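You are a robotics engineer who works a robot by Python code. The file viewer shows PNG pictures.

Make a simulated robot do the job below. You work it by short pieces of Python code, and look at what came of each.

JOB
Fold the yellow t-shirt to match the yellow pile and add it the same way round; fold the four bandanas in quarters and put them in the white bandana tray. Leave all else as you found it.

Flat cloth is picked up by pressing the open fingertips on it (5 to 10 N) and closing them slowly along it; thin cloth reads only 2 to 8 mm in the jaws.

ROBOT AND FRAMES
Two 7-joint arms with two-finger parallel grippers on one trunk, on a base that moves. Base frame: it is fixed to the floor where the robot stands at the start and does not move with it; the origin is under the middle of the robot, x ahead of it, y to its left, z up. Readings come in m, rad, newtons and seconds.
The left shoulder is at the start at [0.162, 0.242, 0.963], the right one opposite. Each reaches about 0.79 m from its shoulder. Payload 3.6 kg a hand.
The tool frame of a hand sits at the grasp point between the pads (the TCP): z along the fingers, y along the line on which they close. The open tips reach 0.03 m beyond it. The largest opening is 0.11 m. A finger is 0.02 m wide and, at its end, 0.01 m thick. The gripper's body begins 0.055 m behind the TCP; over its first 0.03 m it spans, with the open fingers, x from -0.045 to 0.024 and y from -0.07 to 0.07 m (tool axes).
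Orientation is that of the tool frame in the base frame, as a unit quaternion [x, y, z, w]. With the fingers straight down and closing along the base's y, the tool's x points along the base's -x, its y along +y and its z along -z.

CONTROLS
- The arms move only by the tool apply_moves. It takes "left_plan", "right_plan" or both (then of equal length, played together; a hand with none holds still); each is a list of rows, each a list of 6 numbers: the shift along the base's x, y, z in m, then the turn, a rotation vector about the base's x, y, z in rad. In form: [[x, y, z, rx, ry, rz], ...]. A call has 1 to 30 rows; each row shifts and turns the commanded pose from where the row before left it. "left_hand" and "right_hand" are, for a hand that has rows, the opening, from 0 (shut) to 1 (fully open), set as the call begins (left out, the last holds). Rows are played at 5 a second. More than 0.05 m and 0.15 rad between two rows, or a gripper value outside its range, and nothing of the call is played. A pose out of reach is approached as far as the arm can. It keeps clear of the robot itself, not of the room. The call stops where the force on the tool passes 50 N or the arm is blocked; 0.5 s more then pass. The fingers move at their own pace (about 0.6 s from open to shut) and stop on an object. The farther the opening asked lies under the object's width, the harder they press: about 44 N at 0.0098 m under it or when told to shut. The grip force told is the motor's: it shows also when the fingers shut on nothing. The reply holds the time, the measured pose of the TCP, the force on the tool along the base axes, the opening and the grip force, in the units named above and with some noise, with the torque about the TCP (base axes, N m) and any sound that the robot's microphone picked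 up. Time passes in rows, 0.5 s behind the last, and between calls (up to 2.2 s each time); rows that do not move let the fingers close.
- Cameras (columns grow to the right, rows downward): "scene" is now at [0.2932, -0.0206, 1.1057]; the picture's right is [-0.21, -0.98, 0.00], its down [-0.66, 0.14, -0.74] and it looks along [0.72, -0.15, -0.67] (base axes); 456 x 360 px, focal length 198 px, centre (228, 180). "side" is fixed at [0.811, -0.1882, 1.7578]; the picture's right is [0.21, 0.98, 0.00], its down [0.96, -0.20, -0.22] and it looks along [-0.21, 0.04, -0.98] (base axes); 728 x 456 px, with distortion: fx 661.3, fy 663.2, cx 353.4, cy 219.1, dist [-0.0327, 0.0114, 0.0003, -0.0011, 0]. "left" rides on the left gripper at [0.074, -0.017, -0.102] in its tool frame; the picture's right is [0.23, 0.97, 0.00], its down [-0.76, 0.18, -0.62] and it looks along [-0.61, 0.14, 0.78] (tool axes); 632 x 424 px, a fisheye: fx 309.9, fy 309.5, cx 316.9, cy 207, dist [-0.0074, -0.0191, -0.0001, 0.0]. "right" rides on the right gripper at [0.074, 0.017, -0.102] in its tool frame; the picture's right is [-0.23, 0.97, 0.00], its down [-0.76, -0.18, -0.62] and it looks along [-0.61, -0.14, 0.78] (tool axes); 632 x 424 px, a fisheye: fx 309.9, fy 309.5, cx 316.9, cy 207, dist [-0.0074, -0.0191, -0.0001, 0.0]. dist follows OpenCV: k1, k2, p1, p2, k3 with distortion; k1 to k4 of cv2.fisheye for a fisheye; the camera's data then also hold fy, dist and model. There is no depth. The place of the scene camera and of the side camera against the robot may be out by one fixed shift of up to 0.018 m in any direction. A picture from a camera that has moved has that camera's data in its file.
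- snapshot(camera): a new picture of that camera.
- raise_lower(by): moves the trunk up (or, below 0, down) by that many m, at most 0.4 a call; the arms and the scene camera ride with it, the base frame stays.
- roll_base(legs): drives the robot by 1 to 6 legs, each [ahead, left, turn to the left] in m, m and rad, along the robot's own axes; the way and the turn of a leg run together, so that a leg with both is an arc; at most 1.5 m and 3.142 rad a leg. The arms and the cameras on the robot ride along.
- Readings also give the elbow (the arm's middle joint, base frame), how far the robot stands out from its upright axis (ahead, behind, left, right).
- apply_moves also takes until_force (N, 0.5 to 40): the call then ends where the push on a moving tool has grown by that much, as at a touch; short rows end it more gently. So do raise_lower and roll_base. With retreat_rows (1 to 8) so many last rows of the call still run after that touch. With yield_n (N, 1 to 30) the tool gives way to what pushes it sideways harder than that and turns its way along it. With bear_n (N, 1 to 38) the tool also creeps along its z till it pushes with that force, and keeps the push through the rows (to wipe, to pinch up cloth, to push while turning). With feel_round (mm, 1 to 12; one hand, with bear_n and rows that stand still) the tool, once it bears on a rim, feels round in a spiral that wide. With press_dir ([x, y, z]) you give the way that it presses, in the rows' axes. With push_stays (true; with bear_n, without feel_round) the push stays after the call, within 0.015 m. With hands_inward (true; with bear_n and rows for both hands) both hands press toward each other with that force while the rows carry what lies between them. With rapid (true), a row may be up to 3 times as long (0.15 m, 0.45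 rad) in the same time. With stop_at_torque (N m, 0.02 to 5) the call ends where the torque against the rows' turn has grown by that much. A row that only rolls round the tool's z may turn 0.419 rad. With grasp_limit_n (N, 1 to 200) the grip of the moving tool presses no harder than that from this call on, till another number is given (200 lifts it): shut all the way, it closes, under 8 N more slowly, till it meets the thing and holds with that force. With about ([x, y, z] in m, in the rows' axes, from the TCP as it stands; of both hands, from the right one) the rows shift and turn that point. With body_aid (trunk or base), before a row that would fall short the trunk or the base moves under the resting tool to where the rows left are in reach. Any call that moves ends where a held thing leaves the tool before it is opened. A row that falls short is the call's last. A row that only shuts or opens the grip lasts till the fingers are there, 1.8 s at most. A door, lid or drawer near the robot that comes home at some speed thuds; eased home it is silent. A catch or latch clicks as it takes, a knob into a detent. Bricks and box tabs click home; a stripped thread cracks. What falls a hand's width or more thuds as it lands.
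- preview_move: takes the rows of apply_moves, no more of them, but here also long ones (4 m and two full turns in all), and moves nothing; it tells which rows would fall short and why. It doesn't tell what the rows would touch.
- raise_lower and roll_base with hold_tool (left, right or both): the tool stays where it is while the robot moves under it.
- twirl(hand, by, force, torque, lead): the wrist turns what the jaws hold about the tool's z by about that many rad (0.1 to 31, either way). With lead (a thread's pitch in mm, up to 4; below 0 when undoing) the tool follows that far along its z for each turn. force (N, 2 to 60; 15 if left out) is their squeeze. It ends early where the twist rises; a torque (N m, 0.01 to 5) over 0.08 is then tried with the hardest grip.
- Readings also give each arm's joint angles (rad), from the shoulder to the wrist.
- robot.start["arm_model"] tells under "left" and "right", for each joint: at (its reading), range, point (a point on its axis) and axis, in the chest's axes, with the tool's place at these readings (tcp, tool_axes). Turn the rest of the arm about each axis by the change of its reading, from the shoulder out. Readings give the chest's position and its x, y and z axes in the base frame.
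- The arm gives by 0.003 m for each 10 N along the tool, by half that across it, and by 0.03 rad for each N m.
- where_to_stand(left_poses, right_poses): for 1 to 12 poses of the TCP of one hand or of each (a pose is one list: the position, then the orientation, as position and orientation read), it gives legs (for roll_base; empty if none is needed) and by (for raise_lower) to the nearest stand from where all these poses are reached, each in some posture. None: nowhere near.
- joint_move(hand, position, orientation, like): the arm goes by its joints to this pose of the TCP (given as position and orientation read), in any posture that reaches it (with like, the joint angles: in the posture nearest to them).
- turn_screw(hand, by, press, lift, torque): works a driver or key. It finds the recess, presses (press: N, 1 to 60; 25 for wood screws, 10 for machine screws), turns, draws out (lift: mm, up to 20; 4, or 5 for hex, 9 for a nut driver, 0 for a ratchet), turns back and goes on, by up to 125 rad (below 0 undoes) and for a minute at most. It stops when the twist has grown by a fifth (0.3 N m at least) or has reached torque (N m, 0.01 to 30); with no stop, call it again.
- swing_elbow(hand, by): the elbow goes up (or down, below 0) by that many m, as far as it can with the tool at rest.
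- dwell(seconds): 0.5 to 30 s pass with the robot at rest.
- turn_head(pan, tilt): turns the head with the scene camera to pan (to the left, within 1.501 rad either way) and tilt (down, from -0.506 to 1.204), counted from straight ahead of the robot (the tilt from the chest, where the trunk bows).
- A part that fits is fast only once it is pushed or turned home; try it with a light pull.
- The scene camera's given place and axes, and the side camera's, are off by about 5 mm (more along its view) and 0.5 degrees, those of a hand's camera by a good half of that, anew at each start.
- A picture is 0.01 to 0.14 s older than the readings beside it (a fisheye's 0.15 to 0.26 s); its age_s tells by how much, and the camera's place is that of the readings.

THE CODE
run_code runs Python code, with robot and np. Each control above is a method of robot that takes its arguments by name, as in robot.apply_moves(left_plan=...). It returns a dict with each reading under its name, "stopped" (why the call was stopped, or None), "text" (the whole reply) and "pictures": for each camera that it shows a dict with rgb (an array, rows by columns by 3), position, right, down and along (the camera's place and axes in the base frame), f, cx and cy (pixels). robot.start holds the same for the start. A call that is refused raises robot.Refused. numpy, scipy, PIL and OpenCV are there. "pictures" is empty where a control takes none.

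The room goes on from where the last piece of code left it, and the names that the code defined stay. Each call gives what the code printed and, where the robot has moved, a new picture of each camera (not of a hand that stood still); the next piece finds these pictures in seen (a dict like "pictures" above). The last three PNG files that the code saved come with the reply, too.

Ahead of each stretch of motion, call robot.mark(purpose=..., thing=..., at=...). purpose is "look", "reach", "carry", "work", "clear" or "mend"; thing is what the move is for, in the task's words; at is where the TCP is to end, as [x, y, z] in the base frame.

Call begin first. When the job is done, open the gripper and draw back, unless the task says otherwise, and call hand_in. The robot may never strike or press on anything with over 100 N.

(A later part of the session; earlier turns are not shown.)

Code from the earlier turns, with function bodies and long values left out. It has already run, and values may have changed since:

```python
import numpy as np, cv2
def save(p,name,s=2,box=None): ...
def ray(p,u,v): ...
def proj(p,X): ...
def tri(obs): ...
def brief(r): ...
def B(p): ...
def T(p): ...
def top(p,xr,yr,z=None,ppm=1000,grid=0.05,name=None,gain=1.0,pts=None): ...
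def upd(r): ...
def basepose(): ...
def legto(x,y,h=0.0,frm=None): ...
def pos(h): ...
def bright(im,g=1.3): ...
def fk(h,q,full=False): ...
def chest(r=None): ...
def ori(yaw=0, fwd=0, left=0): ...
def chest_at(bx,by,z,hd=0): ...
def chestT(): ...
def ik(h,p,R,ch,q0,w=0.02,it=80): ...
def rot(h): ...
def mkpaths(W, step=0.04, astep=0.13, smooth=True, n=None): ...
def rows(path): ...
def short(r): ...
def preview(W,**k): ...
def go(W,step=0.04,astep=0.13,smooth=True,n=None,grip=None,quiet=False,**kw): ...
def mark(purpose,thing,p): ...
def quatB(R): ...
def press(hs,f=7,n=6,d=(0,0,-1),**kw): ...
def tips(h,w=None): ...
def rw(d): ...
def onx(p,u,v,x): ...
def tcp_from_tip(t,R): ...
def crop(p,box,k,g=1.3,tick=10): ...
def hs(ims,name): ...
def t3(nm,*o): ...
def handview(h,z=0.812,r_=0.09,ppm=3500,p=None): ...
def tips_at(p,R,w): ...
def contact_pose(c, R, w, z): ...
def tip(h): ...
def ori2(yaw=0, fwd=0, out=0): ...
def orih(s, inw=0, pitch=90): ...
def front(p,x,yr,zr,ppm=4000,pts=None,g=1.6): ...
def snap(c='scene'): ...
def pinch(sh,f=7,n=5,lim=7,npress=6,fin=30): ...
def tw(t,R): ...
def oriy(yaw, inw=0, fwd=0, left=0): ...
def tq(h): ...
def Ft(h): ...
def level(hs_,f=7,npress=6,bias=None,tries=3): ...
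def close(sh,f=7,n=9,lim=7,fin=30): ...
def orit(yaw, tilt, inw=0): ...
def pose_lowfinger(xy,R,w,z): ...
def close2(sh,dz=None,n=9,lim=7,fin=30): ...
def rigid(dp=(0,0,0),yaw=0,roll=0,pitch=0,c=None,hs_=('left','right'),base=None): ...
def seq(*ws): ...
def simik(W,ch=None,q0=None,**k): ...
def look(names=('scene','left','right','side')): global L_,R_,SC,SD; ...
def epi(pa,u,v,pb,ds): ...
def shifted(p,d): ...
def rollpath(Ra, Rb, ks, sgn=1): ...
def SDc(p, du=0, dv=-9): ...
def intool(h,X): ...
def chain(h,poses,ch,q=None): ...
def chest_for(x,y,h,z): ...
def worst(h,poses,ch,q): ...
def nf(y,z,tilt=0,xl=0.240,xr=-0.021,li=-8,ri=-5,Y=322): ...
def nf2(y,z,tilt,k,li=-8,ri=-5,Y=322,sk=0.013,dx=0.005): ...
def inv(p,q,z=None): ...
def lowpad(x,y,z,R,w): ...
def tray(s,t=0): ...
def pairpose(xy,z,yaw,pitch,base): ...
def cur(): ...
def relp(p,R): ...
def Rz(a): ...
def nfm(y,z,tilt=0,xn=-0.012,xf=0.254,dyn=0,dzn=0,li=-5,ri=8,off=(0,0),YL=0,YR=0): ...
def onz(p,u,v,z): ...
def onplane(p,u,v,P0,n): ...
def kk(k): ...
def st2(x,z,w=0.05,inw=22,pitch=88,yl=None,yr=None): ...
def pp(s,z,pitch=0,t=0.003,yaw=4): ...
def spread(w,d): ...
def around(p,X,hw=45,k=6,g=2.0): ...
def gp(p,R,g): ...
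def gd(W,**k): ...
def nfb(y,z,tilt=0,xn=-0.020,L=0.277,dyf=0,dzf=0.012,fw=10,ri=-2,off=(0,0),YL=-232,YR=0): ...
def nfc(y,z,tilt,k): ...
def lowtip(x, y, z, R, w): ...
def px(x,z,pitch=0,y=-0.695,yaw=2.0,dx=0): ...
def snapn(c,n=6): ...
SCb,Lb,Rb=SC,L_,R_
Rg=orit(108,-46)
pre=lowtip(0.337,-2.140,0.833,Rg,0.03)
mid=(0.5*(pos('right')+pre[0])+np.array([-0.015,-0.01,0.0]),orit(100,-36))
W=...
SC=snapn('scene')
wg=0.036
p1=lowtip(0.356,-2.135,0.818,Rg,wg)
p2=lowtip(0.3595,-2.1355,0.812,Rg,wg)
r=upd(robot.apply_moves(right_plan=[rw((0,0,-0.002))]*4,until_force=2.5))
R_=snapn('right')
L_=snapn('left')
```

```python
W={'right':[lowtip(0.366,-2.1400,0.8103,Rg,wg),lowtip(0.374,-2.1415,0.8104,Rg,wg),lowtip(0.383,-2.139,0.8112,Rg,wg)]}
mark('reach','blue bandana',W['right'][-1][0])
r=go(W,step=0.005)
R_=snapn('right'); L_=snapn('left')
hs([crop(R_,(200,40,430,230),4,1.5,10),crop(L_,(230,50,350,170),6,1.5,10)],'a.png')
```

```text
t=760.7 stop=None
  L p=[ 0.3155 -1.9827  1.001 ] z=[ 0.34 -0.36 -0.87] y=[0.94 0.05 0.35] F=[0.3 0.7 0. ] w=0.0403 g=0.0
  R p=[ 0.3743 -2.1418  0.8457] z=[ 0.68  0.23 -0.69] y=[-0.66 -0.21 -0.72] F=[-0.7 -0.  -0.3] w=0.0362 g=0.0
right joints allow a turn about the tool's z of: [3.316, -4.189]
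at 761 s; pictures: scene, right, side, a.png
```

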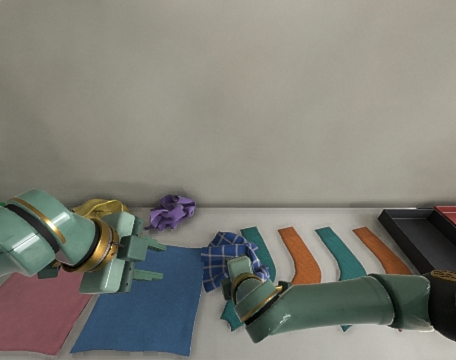

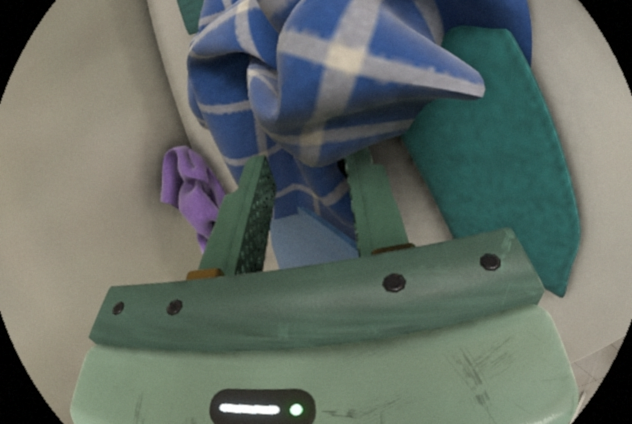

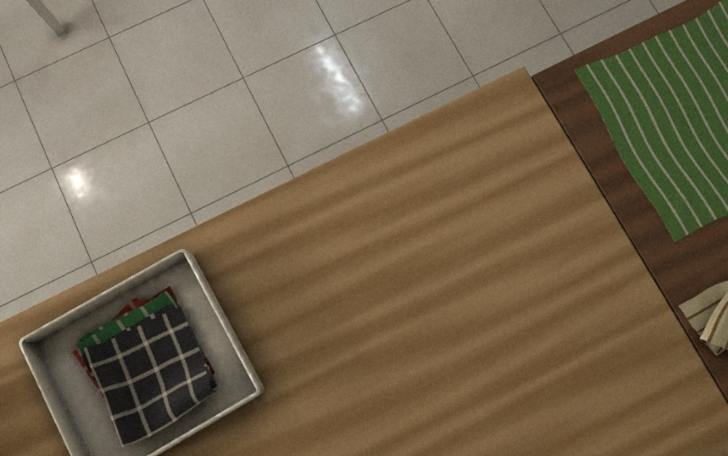

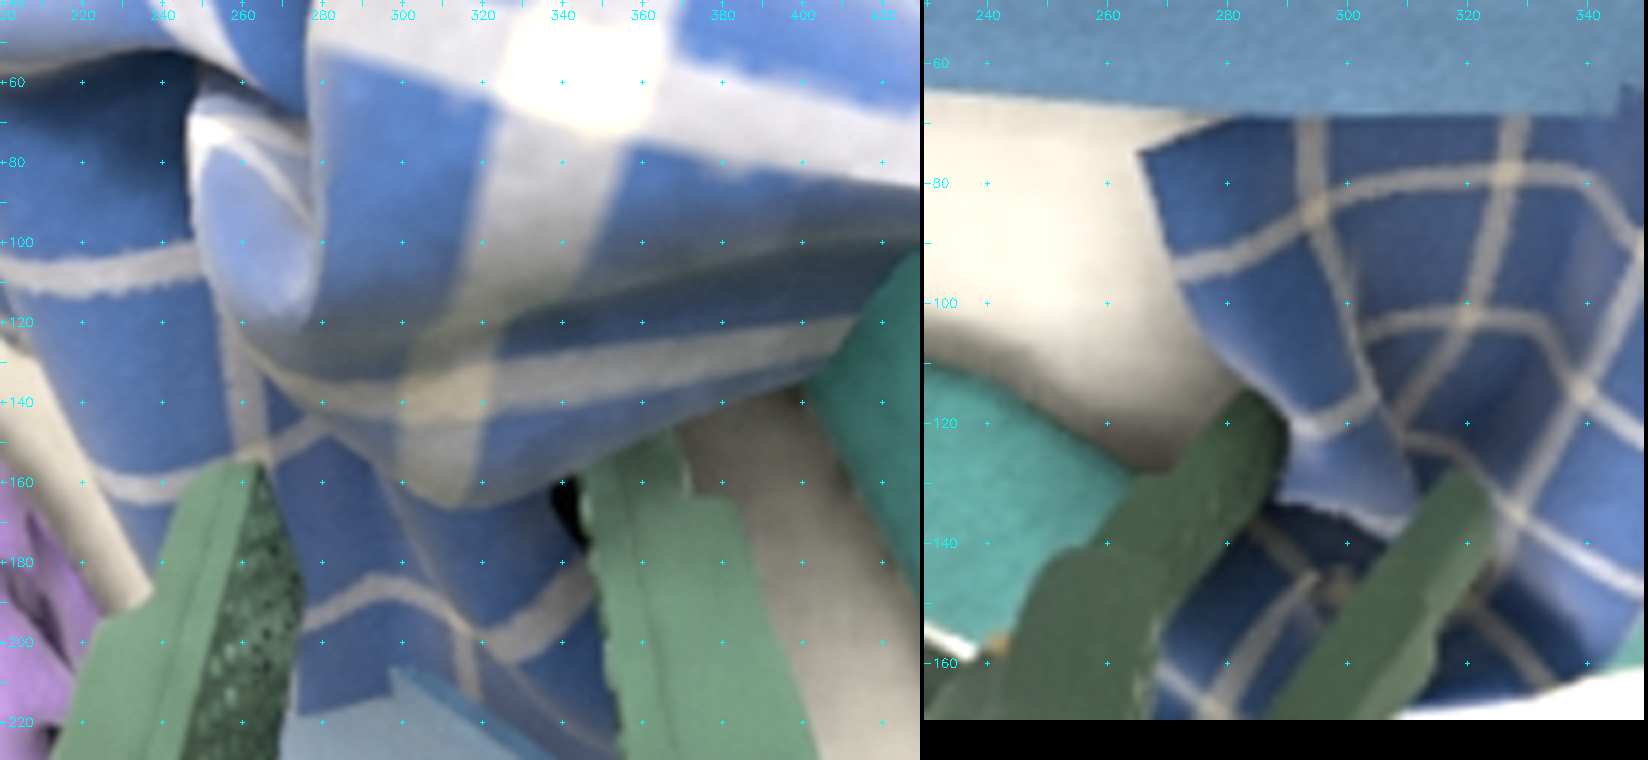

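```python
hs([crop(R_,(260,140,380,280),7,2.0,10),crop(L_,(255,65,330,150),11,1.8,10)],'a.png')
print(tips('right').round(4))
print(proj(R_,B(tips('right'))).round(0).tolist())
print(proj(L_,B(tips('right'))).round(0).tolist())
t3('x12',(L_,303.5,116),(R_,325,202))
t3('line2',(L_,291,120),(R_,347,181))
print(epi(L_,291,120,R_,np.arange(0.36,0.40,0.004)))
print(epi(L_,290,133,R_,np.arange(0.36,0.40,0.004)))
print(onz(L_,265,75,0.803))
```

```text
[[ 0.3798 -2.1292  0.8119]
 [ 0.386  -2.1483  0.8118]
 [ 0.3732 -2.1313  0.8047]
 [ 0.3794 -2.1504  0.8046]
 [ 0.4037 -2.1217  0.838 ]
 [ 0.4099 -2.1407  0.8379]
 [ 0.4103 -2.1196  0.8452]
 [ 0.4165 -2.1386  0.8451]]
[[349.0, 172.0], [342.0, 137.0], [368.0, 168.0], [362.0, 133.0], [280.0, 185.0], [268.0, 153.0], [262.0, 189.0], [249.0, 157.0]]
[[289.0, 116.0], [291.0, 127.0], [282.0, 113.0], [284.0, 124.0], [315.0, 128.0], [316.0, 138.0], [323.0, 131.0], [323.0, 141.0]]
x12 [ 0.3873 -2.1125  0.826 ] [0.0033, 0.0033]
line2 [ 0.3789 -2.1283  0.8176] [0.0022, 0.0022]
[[  0.38   -2.126   0.821 336.    187.   ]
 [  0.381  -2.128   0.819 338.    179.   ]
 [  0.382  -2.131   0.816 341.    172.   ]
 [  0.383  -2.134   0.814 343.    164.   ]
 [  0.384  -2.137   0.811 345.    156.   ]
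 [  0.385  -2.139   0.808 347.    148.   ]
 [  0.387  -2.142   0.806 349.    140.   ]
 [  0.388  -2.145   0.803 351.    133.   ]
 [  0.389  -2.148   0.8   352.    125.   ]
 [  0.39   -2.151   0.798 354.    118.   ]
 [  0.391  -2.153   0.795 356.    110.   ]]
[[  0.378  -2.136   0.832 323.    186.   ]
 [  0.379  -2.139   0.83  326.    177.   ]
 [  0.38   -2.142   0.827 328.    169.   ]
 [  0.382  -2.145   0.825 330.    160.   ]
 [  0.383  -2.148   0.822 332.    151.   ]
 [  0.384  -2.151   0.82  334.    143.   ]
 [  0.385  -2.153   0.817 336.    134.   ]
 [  0.386  -2.156   0.815 338.    126.   ]
 [  0.387  -2.159   0.812 340.    117.   ]
 [  0.388  -2.162   0.81  342.    109.   ]
 [  0.39   -2.165   0.807 344.    100.   ]]
[ 0.3445 -2.0742  0.803 ]
at 761 s; pictures: a.png
```

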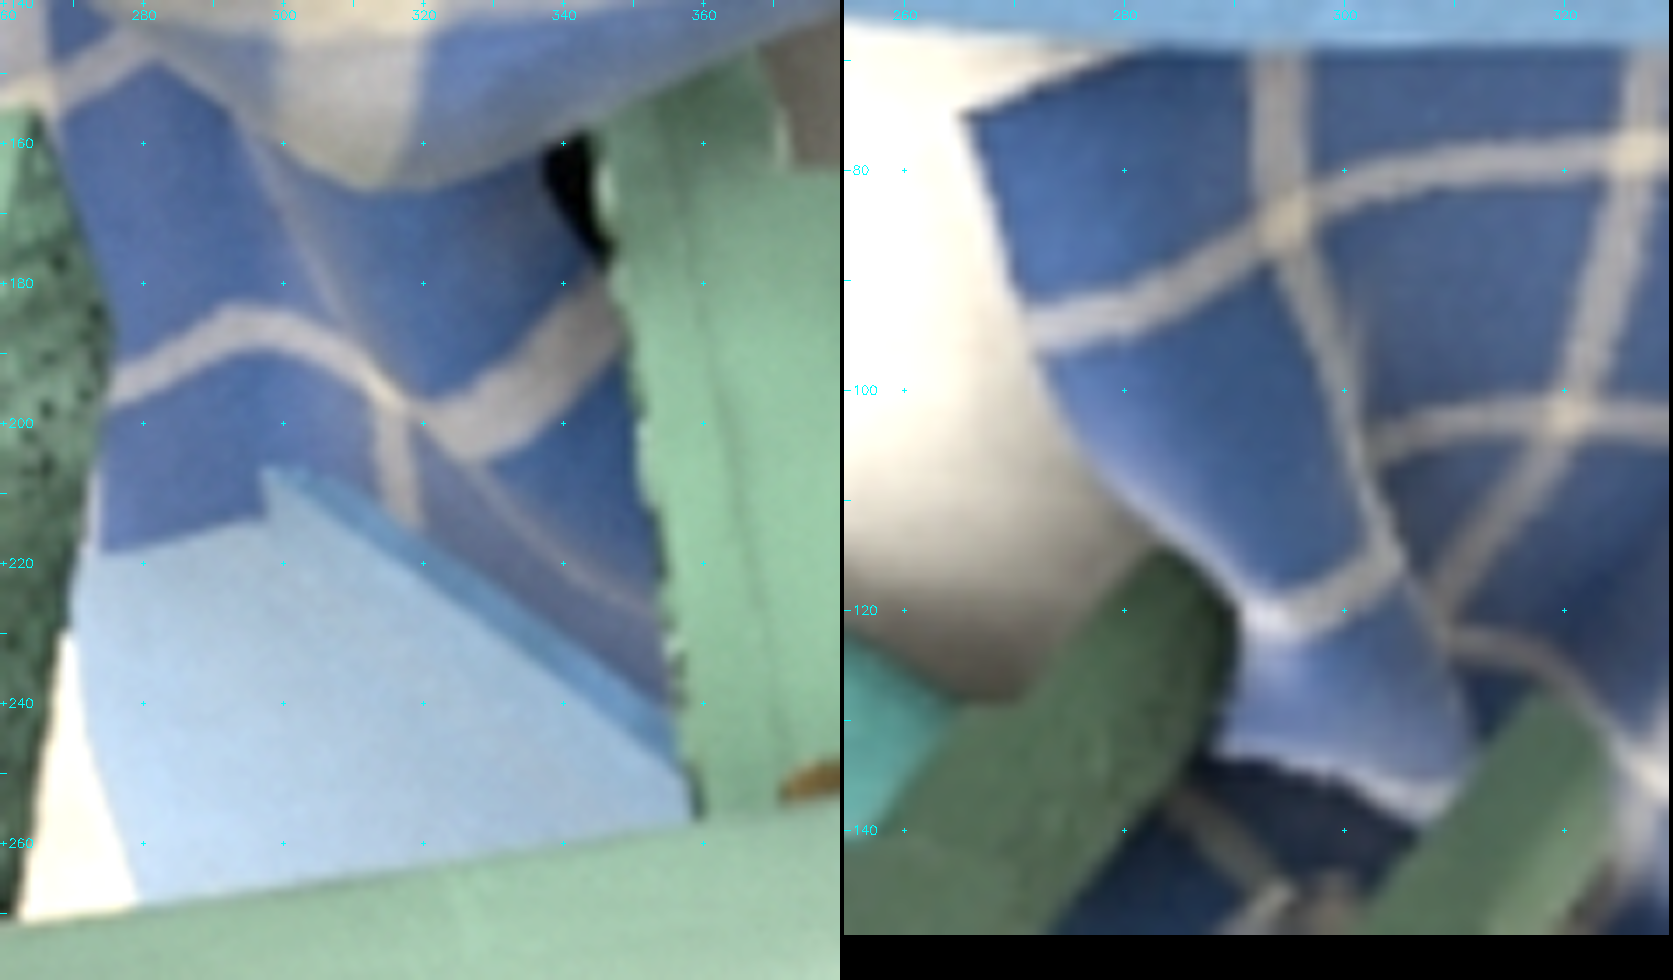

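```python
wg=0.042
Rp_=orit(112,-15)
W={'right':[lowtip(0.381,-2.136,0.8105,orit(110,-32),wg),lowtip(0.380,-2.133,0.8068,Rp_,wg)]}
print(tips_at(*W['right'][-1],wg).round(3))
simik(W)
mark('reach','blue bandana',W['right'][-1][0])
r=go(W,step=0.012,astep=0.1,grip={'right':wg})
R_=snapn('right'); L_=snapn('left')
hs([crop(R_,(200,60,430,280),4,1.6,10),crop(L_,(230,50,350,170),6,1.5,10)],'a.png')
```

```text
[[ 0.376 -2.124  0.807]
 [ 0.384 -2.142  0.807]
 [ 0.367 -2.127  0.804]
 [ 0.375 -2.146  0.804]
 [ 0.414 -2.109  0.818]
 [ 0.421 -2.127  0.818]
 [ 0.423 -2.105  0.82 ]
 [ 0.43  -2.123  0.82 ]]
right worst 0.0001 min [ 1.09  0.24 -1.65  1.67  0.6  -1.68  0.02] max [ 1.26  0.39 -1.55  1.99  1.4  -1.64  0.36] low elbow [ 0.24 -2.47  1.01]
t=762.4 stop=None
  L p=[ 0.3156 -1.9829  1.0011] z=[ 0.34 -0.36 -0.87] y=[0.94 0.05 0.35] F=[0.3 0.8 0. ] w=0.0403 g=0.1
  R p=[ 0.3913 -2.1285  0.8412] z=[ 0.24  0.1  -0.97] y=[-0.89 -0.36 -0.26] F=[-0.9 -0.1 -0.5] w=0.0423 g=0.0
right joints allow a turn about the tool's z of: [3.491, -2.967]
at 762 s; pictures: scene, right, side, a.png
```

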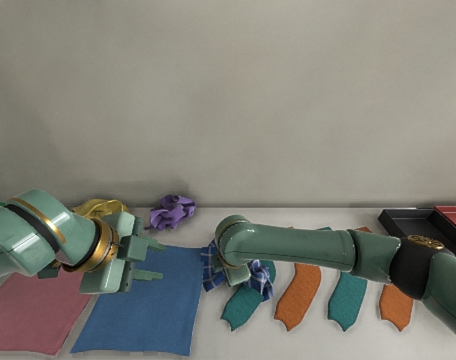

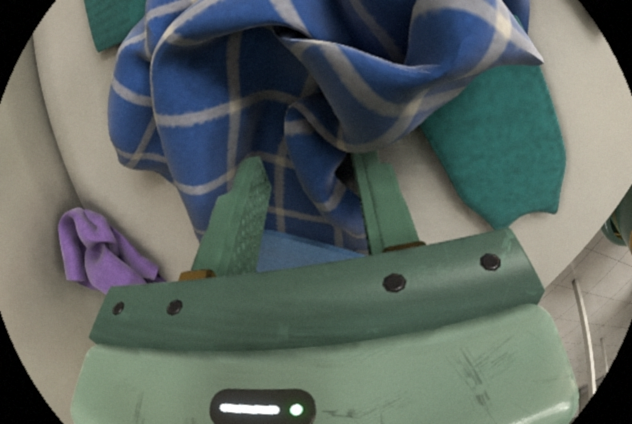

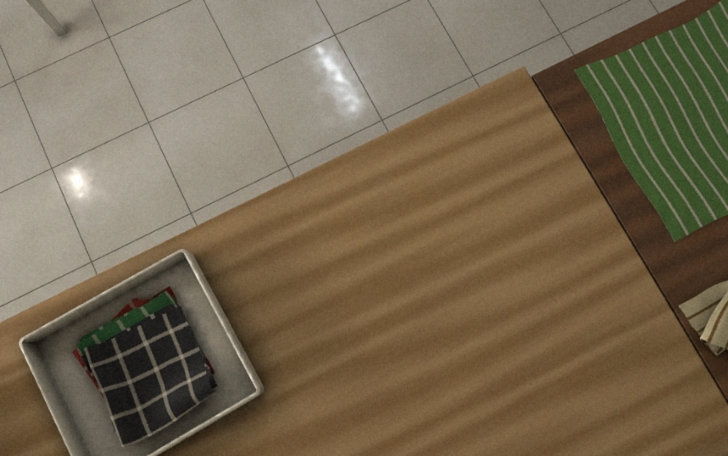

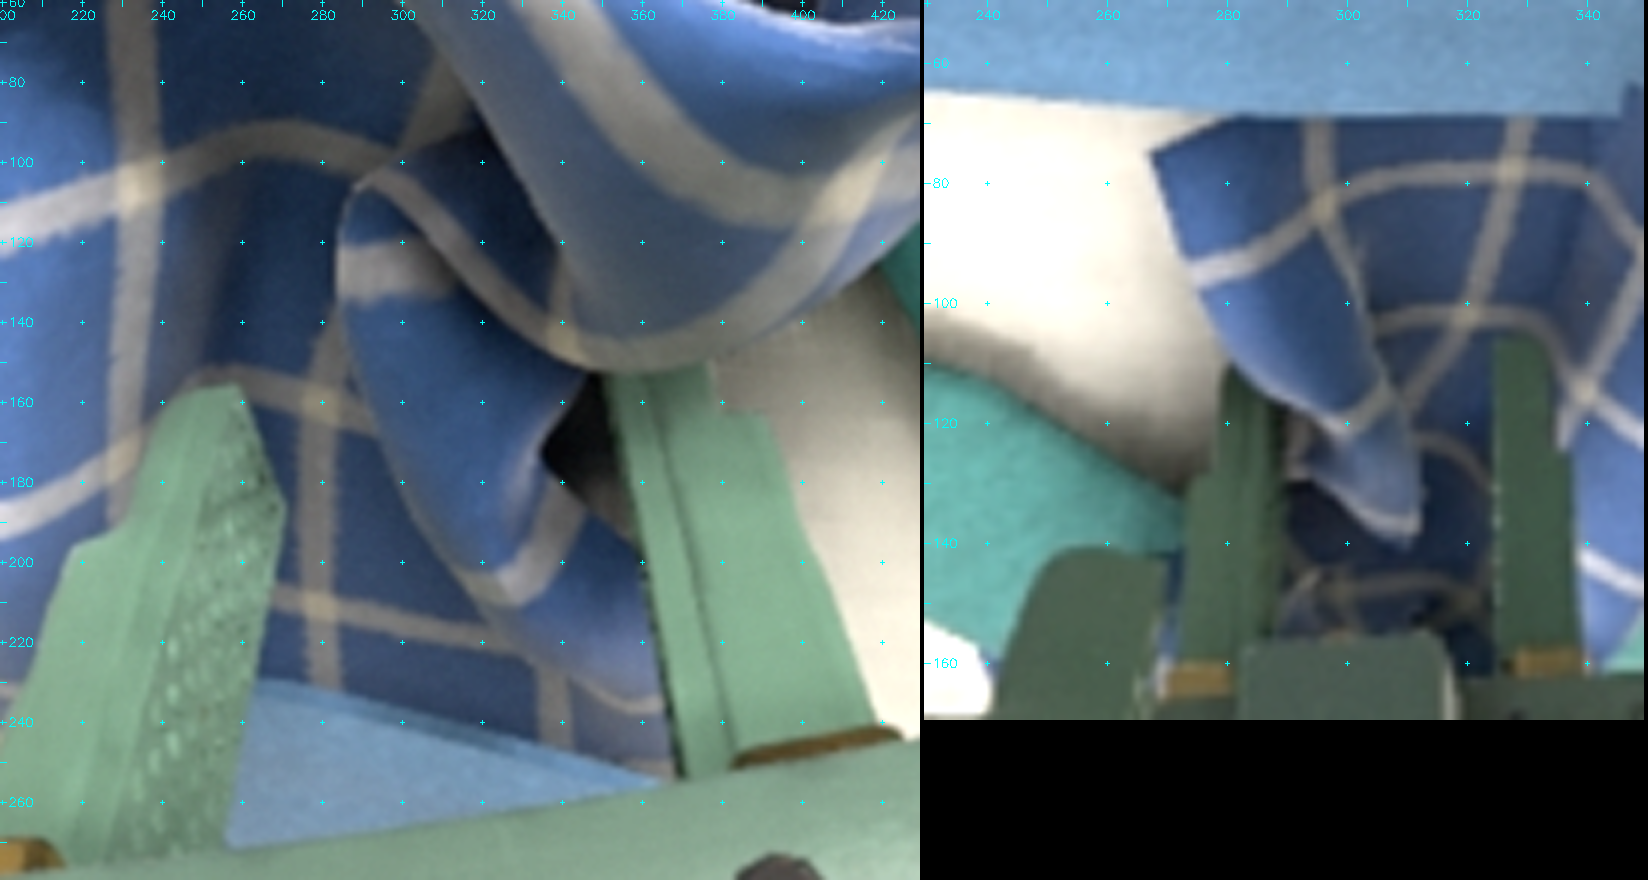

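```python
mark('reach','blue bandana',pos('right')+np.array([-0.005,-0.001,-0.004]))
r=upd(robot.apply_moves(right_plan=[rw((-0.001,0,0)),rw((-0.001,0,-0.001)),rw((-0.0015,-0.0005,-0.001)),rw((-0.0015,-0.0005,-0.0015)),[0]*6,[0]*6],right_hand=0,grasp_limit_n=30)); short(r)
R_=snapn('right'); L_=snapn('left')
hs([crop(R_,(200,60,430,280),4,1.6,10),crop(L_,(230,50,350,170),6,1.5,10)],'a.png')
```

```text
t=764.1 stop=None
  L p=[ 0.3156 -1.9827  1.0008] z=[ 0.34 -0.36 -0.87] y=[0.94 0.05 0.35] F=[0.4 0.8 0. ] w=0.0403 g=0.1
  R p=[ 0.3869 -2.1295  0.8378] z=[ 0.24  0.1  -0.96] y=[-0.89 -0.36 -0.26] F=[-0.7  0.4  0.5] w=0.002 g=44.1
right joints allow a turn about the tool's z of: [3.491, -2.967]
at 764 s; pictures: scene, right, side, a.png
```

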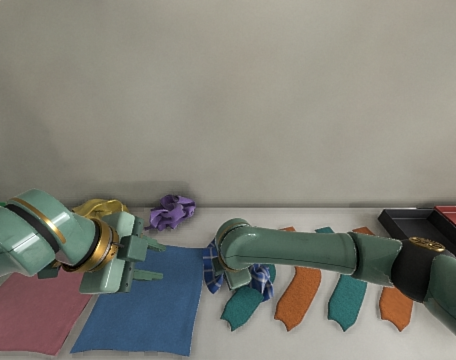

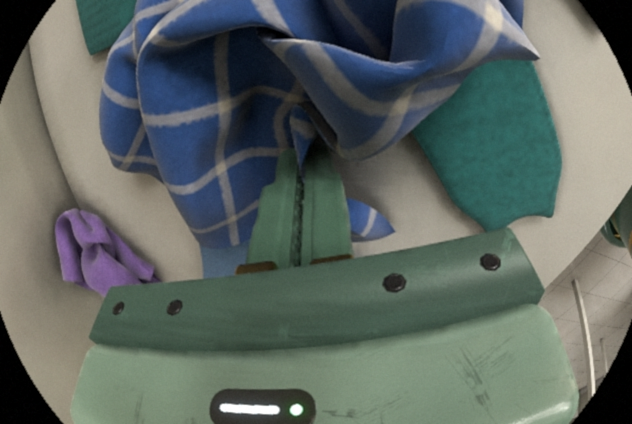

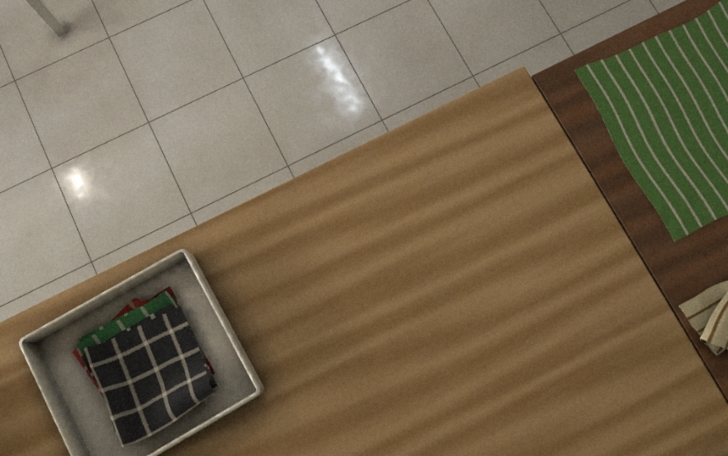

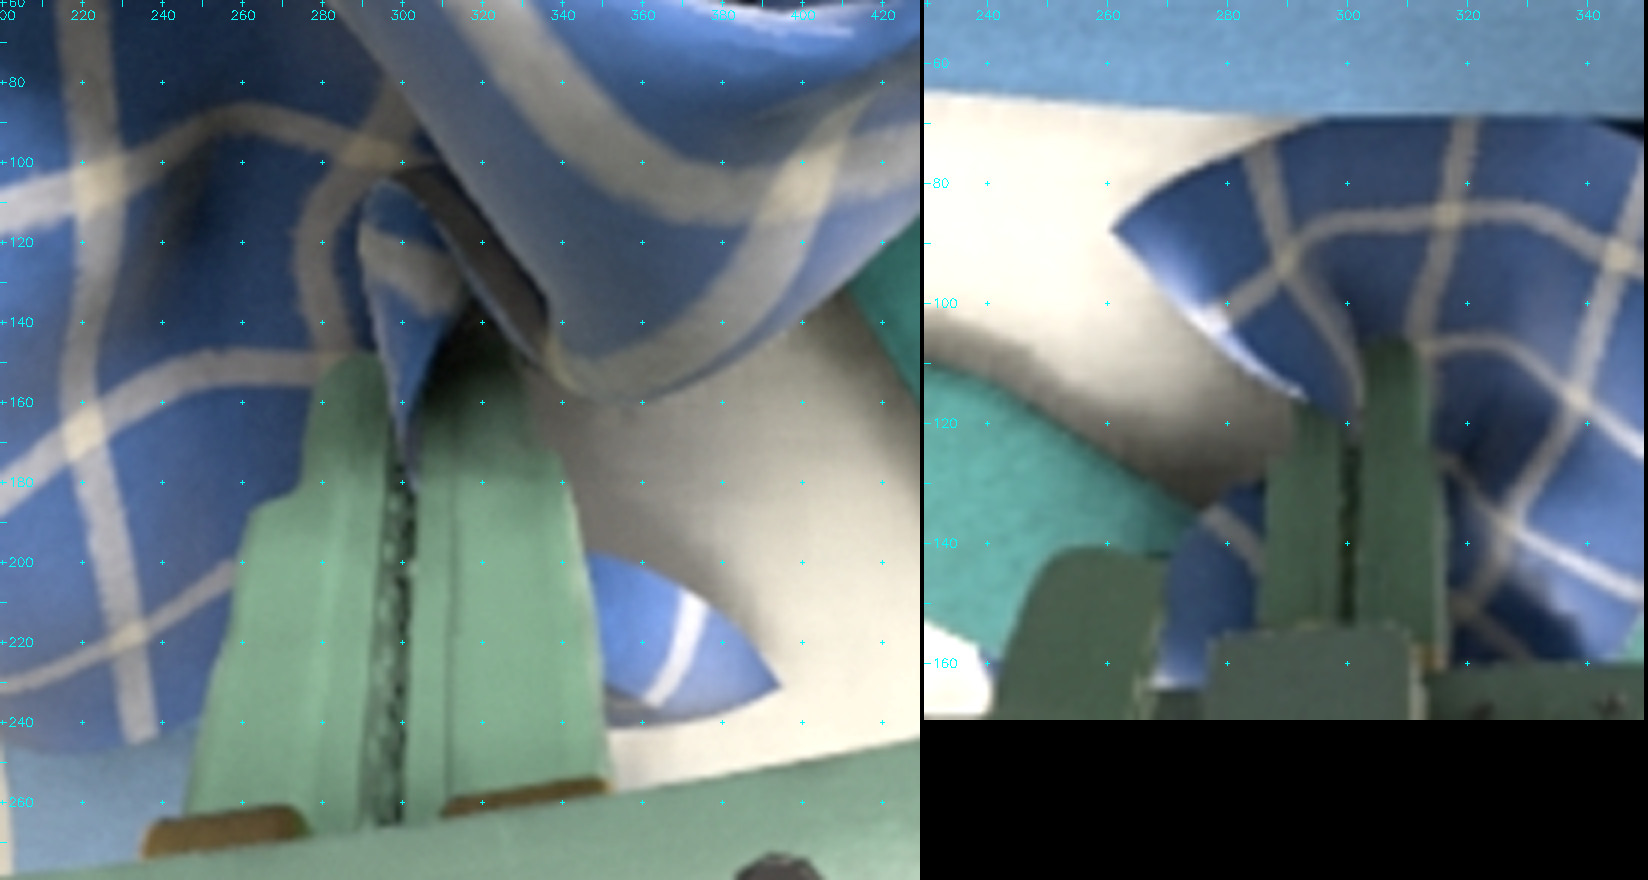

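```python
Wa={'right':[tw((0.392,-2.138,0.89),orit(108,-13)),tw((0.375,-2.165,1.0),oriy(100,8,8))],
    'left':[tw((0.335,-1.97,1.01),oriy(-90,28,14)),tw((0.35,-1.95,1.06),oriy(-90,38,8))]}
Wb={'right':[tw((0.365,-2.175,1.12),oriy(95,20,4)),tw((0.38,-2.16,1.345),oriy(90,40))],
    'left':[tw((0.36,-1.96,1.15),oriy(-90,55,4)),tw((0.38,-1.99,1.30),oriy(-90,75))]}
Wall={h:Wa[h]+Wb[h] for h in Wa}
simik(Wall); preview(Wall)
mark('carry','blue bandana',Wb['right'][-1][0])
r=go(Wa,step=0.02)
look()
hs([crop(SC,(150,170,330,350),4,1.5,20),bright(L_['rgb'],1.3)],'a.png')
```

```text
right worst 0.0001 min [ 1.24  0.25 -1.54  1.34  1.38 -2.    0.03] max [ 2.13  0.51 -1.05  1.92  2.8  -1.69  0.37] low elbow [ 0.28 -2.43  1.04]
left worst 0.0001 min [ 0.99  0.86 -0.85  1.72  1.69 -1.79 -0.21] max [ 1.42  1.09 -0.52  2.48  2.79 -1.6   0.27] low elbow [ 0.16 -1.66  1.07]
rows 14 every row is in reach
t=766.9 stop=None
  L p=[ 0.3466 -1.9315  1.0844] z=[ 0.11 -0.61 -0.78] y=[ 0.99 -0.    0.15] F=[0.2 0.7 0.3] w=0.0403 g=0.1
  R p=[ 0.3714 -2.1684  1.0286] z=[ 0.11  0.13 -0.98] y=[-0.98 -0.17 -0.14] F=[-0.7 -0.1 -0.1] w=0.002 g=27.4
left joints allow a turn about the tool's z of: [3.665, -3.316]
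right joints allow a turn about the tool's z of: [3.665, -3.84]
at 769 s; pictures: scene, right, left, side, a.png
```

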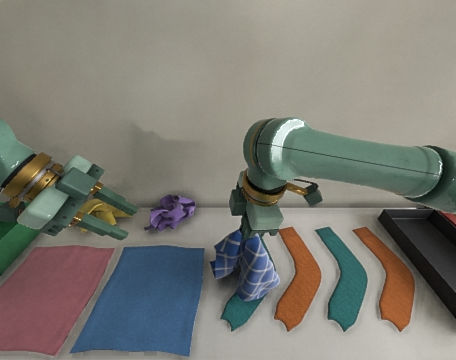

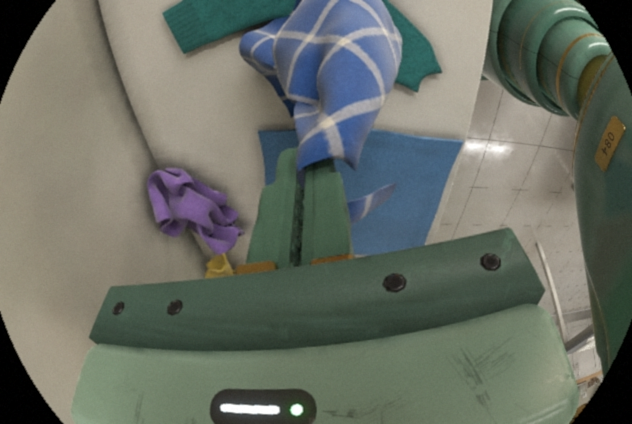

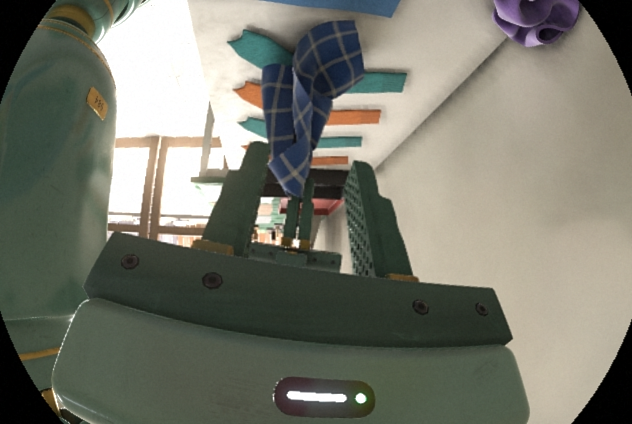

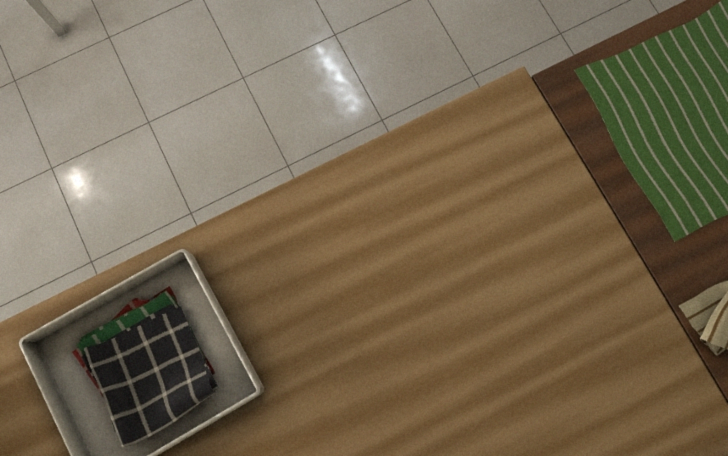

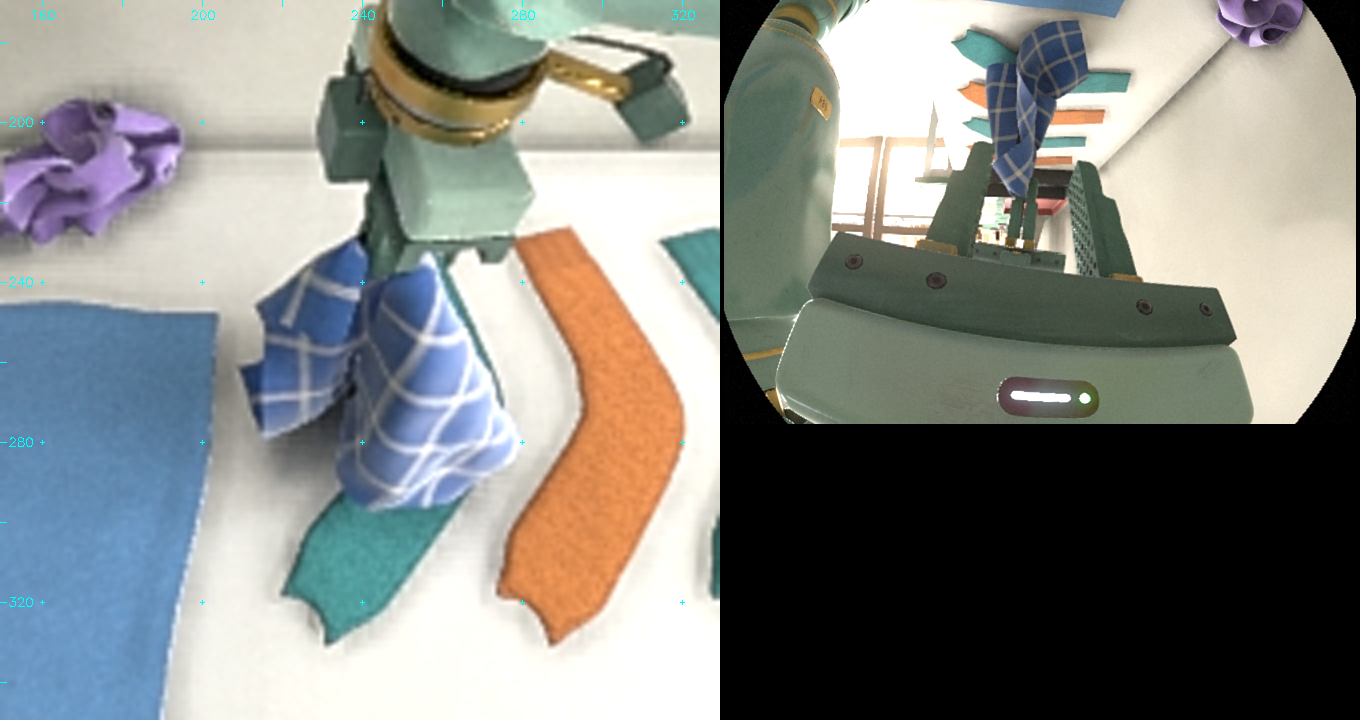

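```python
R_=snapn('right'); L_=snapn('left')
hs([crop(R_,(270,110,420,250),5,1.6,10),crop(L_,(240,110,340,220),8,2.2,10)],'a.png')
A_=t3('A',(R_,397,184),(L_,269,164)); print(A_-tip('right'), rot('right').T@(A_-tip('right')))
```

```text
A [ 0.3316 -2.1446  0.9908] [0.0025, 0.0025]
[-0.0433  0.0199 -0.0083] [-0.0266  0.0399  0.0059]
at 769 s; pictures: a.png
```

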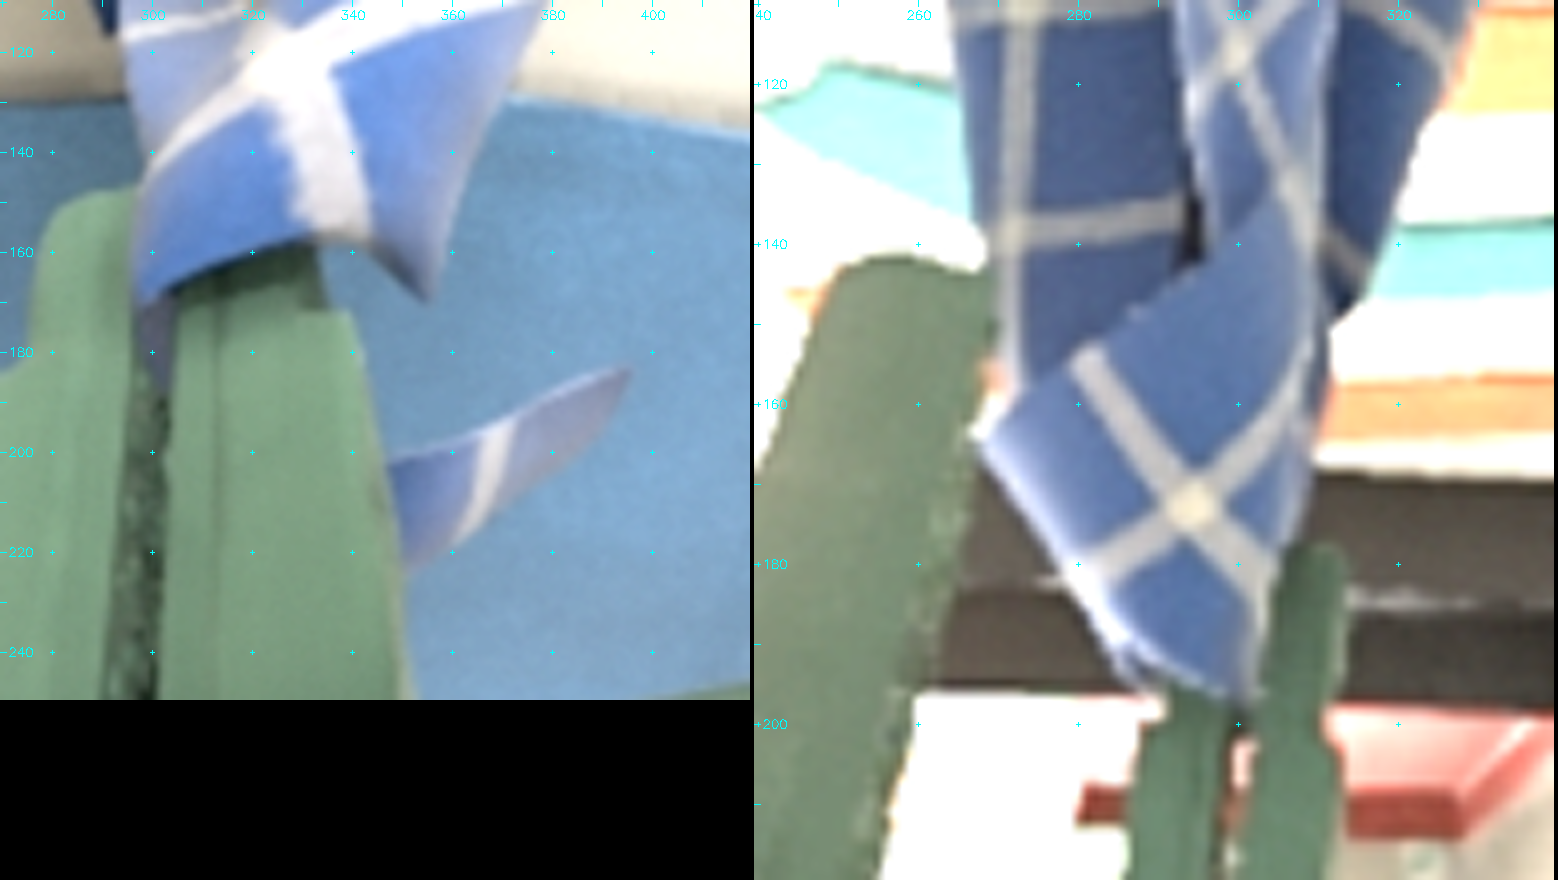

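```python
bx,by,bh=basepose(); ch=chestT()
for yr,ir,ah,yy in [(75,30,0.50,-0.04),(70,30,0.52,-0.06),(65,28,0.50,-0.02)]:
    tr=np.array([bx+ah,by+yy,1.31]); Rr=oriy(yr,ir)
    Aw=tr+Rr@np.array([-0.0266,0.0399,0.0059]); print('A',Aw-tr)
    chain('right',[((0.37,-2.17,1.15),oriy(90,15)),(tr,Rr)],ch)
    for yl,il in [(-35,80),(-45,80),(-45,70)]:
        Rl=oriy(yl,il)
        chain('left',[((0.36,-1.98,1.2),oriy(-70,60)),(Aw-0.10*Rl[:,2],Rl),(Aw+0.018*Rl[:,2],Rl)],ch)
```

```text
A [-0.0318  0.0354  0.0082]
   right [ 0.37 -2.17  1.15] [ 1.97  0.44 -1.32  1.72  2.57 -1.99  0.46] 0.0 [ 0.29 -2.49  1.27]
   right [ 0.43 -2.18  1.31] [ 2.19  0.4  -1.23  1.28  2.71 -2.05  0.49] 0.0001 [ 0.27 -2.48  1.33]
   left [ 0.36 -1.98  1.2 ] [ 1.23  1.11 -0.51  2.16  2.36 -1.39  0.19] 0.0 [ 0.14 -1.63  1.14]
   left [ 0.32 -2.09  1.34] [ 2.01  0.72 -0.89  2.49  1.62 -1.72  1.78] 0.0027 [ 0.23 -1.71  1.28]
   left [ 0.41 -2.16  1.32] [ 1.82  0.48 -1.02  2.23  1.24 -1.61  1.59] 0.0 [ 0.28 -1.78  1.23]
   left [ 0.36 -1.98  1.2 ] [ 1.23  1.11 -0.51  2.16  2.36 -1.39  0.19] 0.0 [ 0.14 -1.63  1.14]
   left [ 0.33 -2.08  1.34] [ 1.79  0.84 -0.73  2.45  1.62 -1.42  1.38] 0.0 [ 0.22 -1.68  1.22]
   left [ 0.41 -2.16  1.32] [ 1.7   0.52 -0.9   2.2   1.28 -1.4   1.29] 0.0 [ 0.28 -1.76  1.2 ]
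   left [ 0.36 -1.98  1.2 ] [ 1.23  1.11 -0.51  2.16  2.36 -1.39  0.19] 0.0 [ 0.14 -1.63  1.14]
   left [ 0.33 -2.08  1.35] [ 1.99  0.78 -0.82  2.27  1.9  -1.55  1.33] 0.0 [ 0.22 -1.69  1.27]
   left [ 0.41 -2.16  1.31] [ 1.84  0.51 -0.96  2.09  1.54 -1.48  1.27] 0.0 [ 0.28 -1.77  1.24]
A [-0.0286  0.0381  0.0082]
   right [ 0.37 -2.17  1.15] [ 1.97  0.44 -1.32  1.72  2.57 -1.99  0.46] 0.0 [ 0.29 -2.49  1.27]
   right [ 0.45 -2.2   1.31] [ 2.19  0.42 -1.24  1.24  2.67 -2.05  0.5 ] 0.0002 [ 0.26 -2.48  1.33]
   left [ 0.36 -1.98  1.2 ] [ 1.23  1.11 -0.51  2.16  2.36 -1.39  0.19] 0.0 [ 0.14 -1.63  1.14]
   left [ 0.34 -2.11  1.34] [ 1.96  0.65 -0.92  2.43  1.52 -1.72  1.75] 0.0 [ 0.25 -1.73  1.26]
   left [ 0.44 -2.17  1.32] [ 1.79  0.42 -1.03  2.13  1.17 -1.57  1.52] 0.0 [ 0.29 -1.79  1.22]
   left [ 0.36 -1.98  1.2 ] [ 1.23  1.11 -0.51  2.16  2.36 -1.39  0.19] 0.0 [ 0.14 -1.63  1.14]
   left [ 0.35 -2.09  1.34] [ 1.77  0.75 -0.77  2.38  1.54 -1.43  1.35] 0.0 [ 0.24 -1.7   1.22]
   left [ 0.43 -2.18  1.32] [ 1.68  0.45 -0.92  2.1   1.24 -1.37  1.23] 0.0003 [ 0.29 -1.78  1.19]
   left [ 0.36 -1.98  1.2 ] [ 1.23  1.11 -0.51  2.16  2.36 -1.39  0.19] 0.0 [ 0.14 -1.63  1.14]
   left [ 0.36 -2.1   1.35] [ 1.97  0.7  -0.85  2.2   1.83 -1.54  1.3 ] 0.0 [ 0.24 -1.71  1.27]
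   left [ 0.43 -2.18  1.31] [ 1.82  0.45 -0.97  2.    1.5  -1.46  1.22] 0.0 [ 0.29 -1.78  1.23]
A [-0.0251  0.0407  0.0073]
   right [ 0.37 -2.17  1.15] [ 1.97  0.44 -1.32  1.72  2.57 -1.99  0.46] 0.0 [ 0.29 -2.49  1.27]
   right [ 0.43 -2.16  1.31] [ 2.24  0.35 -1.29  1.29  2.64 -2.    0.66] 0.0001 [ 0.26 -2.46  1.34]
   left [ 0.36 -1.98  1.2 ] [ 1.23  1.11 -0.51  2.16  2.36 -1.39  0.19] 0.0 [ 0.14 -1.63  1.14]
   left [ 0.32 -2.06  1.33] [ 1.94  0.81 -0.82  2.49  1.64 -1.65  1.66] 0.0045 [ 0.22 -1.69  1.26]
   left [ 0.42 -2.13  1.31] [ 1.77  0.55 -0.96  2.24  1.26 -1.57  1.51] 0.0 [ 0.28 -1.75  1.22]
   left [ 0.36 -1.98  1.2 ] [ 1.23  1.11 -0.51  2.16  2.36 -1.39  0.19] 0.0 [ 0.14 -1.63  1.14]
   left [ 0.34 -2.05  1.33] [ 1.72  0.93 -0.66  2.44  1.67 -1.36  1.25] 0.0001 [ 0.2  -1.66  1.21]
   left [ 0.42 -2.13  1.31] [ 1.66  0.59 -0.85  2.21  1.33 -1.36  1.21] 0.0 [ 0.27 -1.74  1.19]
   left [ 0.36 -1.98  1.2 ] [ 1.23  1.11 -0.51  2.16  2.36 -1.39  0.19] 0.0 [ 0.14 -1.63  1.14]
   left [ 0.34 -2.05  1.35] [ 1.94  0.85 -0.77  2.26  1.95 -1.53  1.23] 0.0 [ 0.21 -1.68  1.25]
   left [ 0.42 -2.13  1.31] [ 1.8   0.58 -0.91  2.1   1.58 -1.46  1.2 ] 0.0 [ 0.27 -1.75  1.23]
at 769 s; pictures: none, as the robot has not moved
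```

```python
tr=np.array([0.44,-2.19,1.315]); Rr=oriy(72,30)
Aw=tr+Rr@np.array([-0.0266,0.0399,0.0059]); Rl=oriy(-45,78)
W={'right':[tw((0.375,-2.175,1.15),oriy(90,15)),tw((0.40,-2.18,1.24),oriy(80,24)),tw(tr,Rr)],
   'left':[tw((0.355,-1.98,1.19),oriy(-72,56)),tw((0.35,-2.03,1.28),oriy(-56,69)),tw(Aw-0.085*Rl[:,2],Rl)]}
preview(W,step=0.025)
mark('carry','blue bandana',W['right'][-1][0])
r=go(W,step=0.025)
SC=snapn('scene'); R_=snapn('right'); L_=snapn('left')
hs([top(SC,(0.2,0.65),(-2.45,-1.95),z=0.803,ppm=1200,gain=1.5),top(SCb,(0.2,0.65),(-2.45,-1.95),z=0.803,ppm=1200,gain=1.5)],'a.png')
```

```text
rows 14 every row is in reach
t=772.1 stop=None
  L p=[ 0.3307 -2.0739  1.3465] z=[ 0.69 -0.69 -0.2 ] y=[ 0.71  0.71 -0.01] F=[0.1 1.4 0.4] w=0.0403 g=0.0
  R p=[ 0.4356 -2.2044  1.3418] z=[ 0.15  0.48 -0.87] y=[-0.95  0.31  0.  ] F=[-0.7 -0.1 -0.5] w=0.002 g=27.0
left joints allow a turn about the tool's z of: [4.363, -1.571]
right joints allow a turn about the tool's z of: [2.618, -4.189]
at 775 s; pictures: scene, right, left, side, a.png
```

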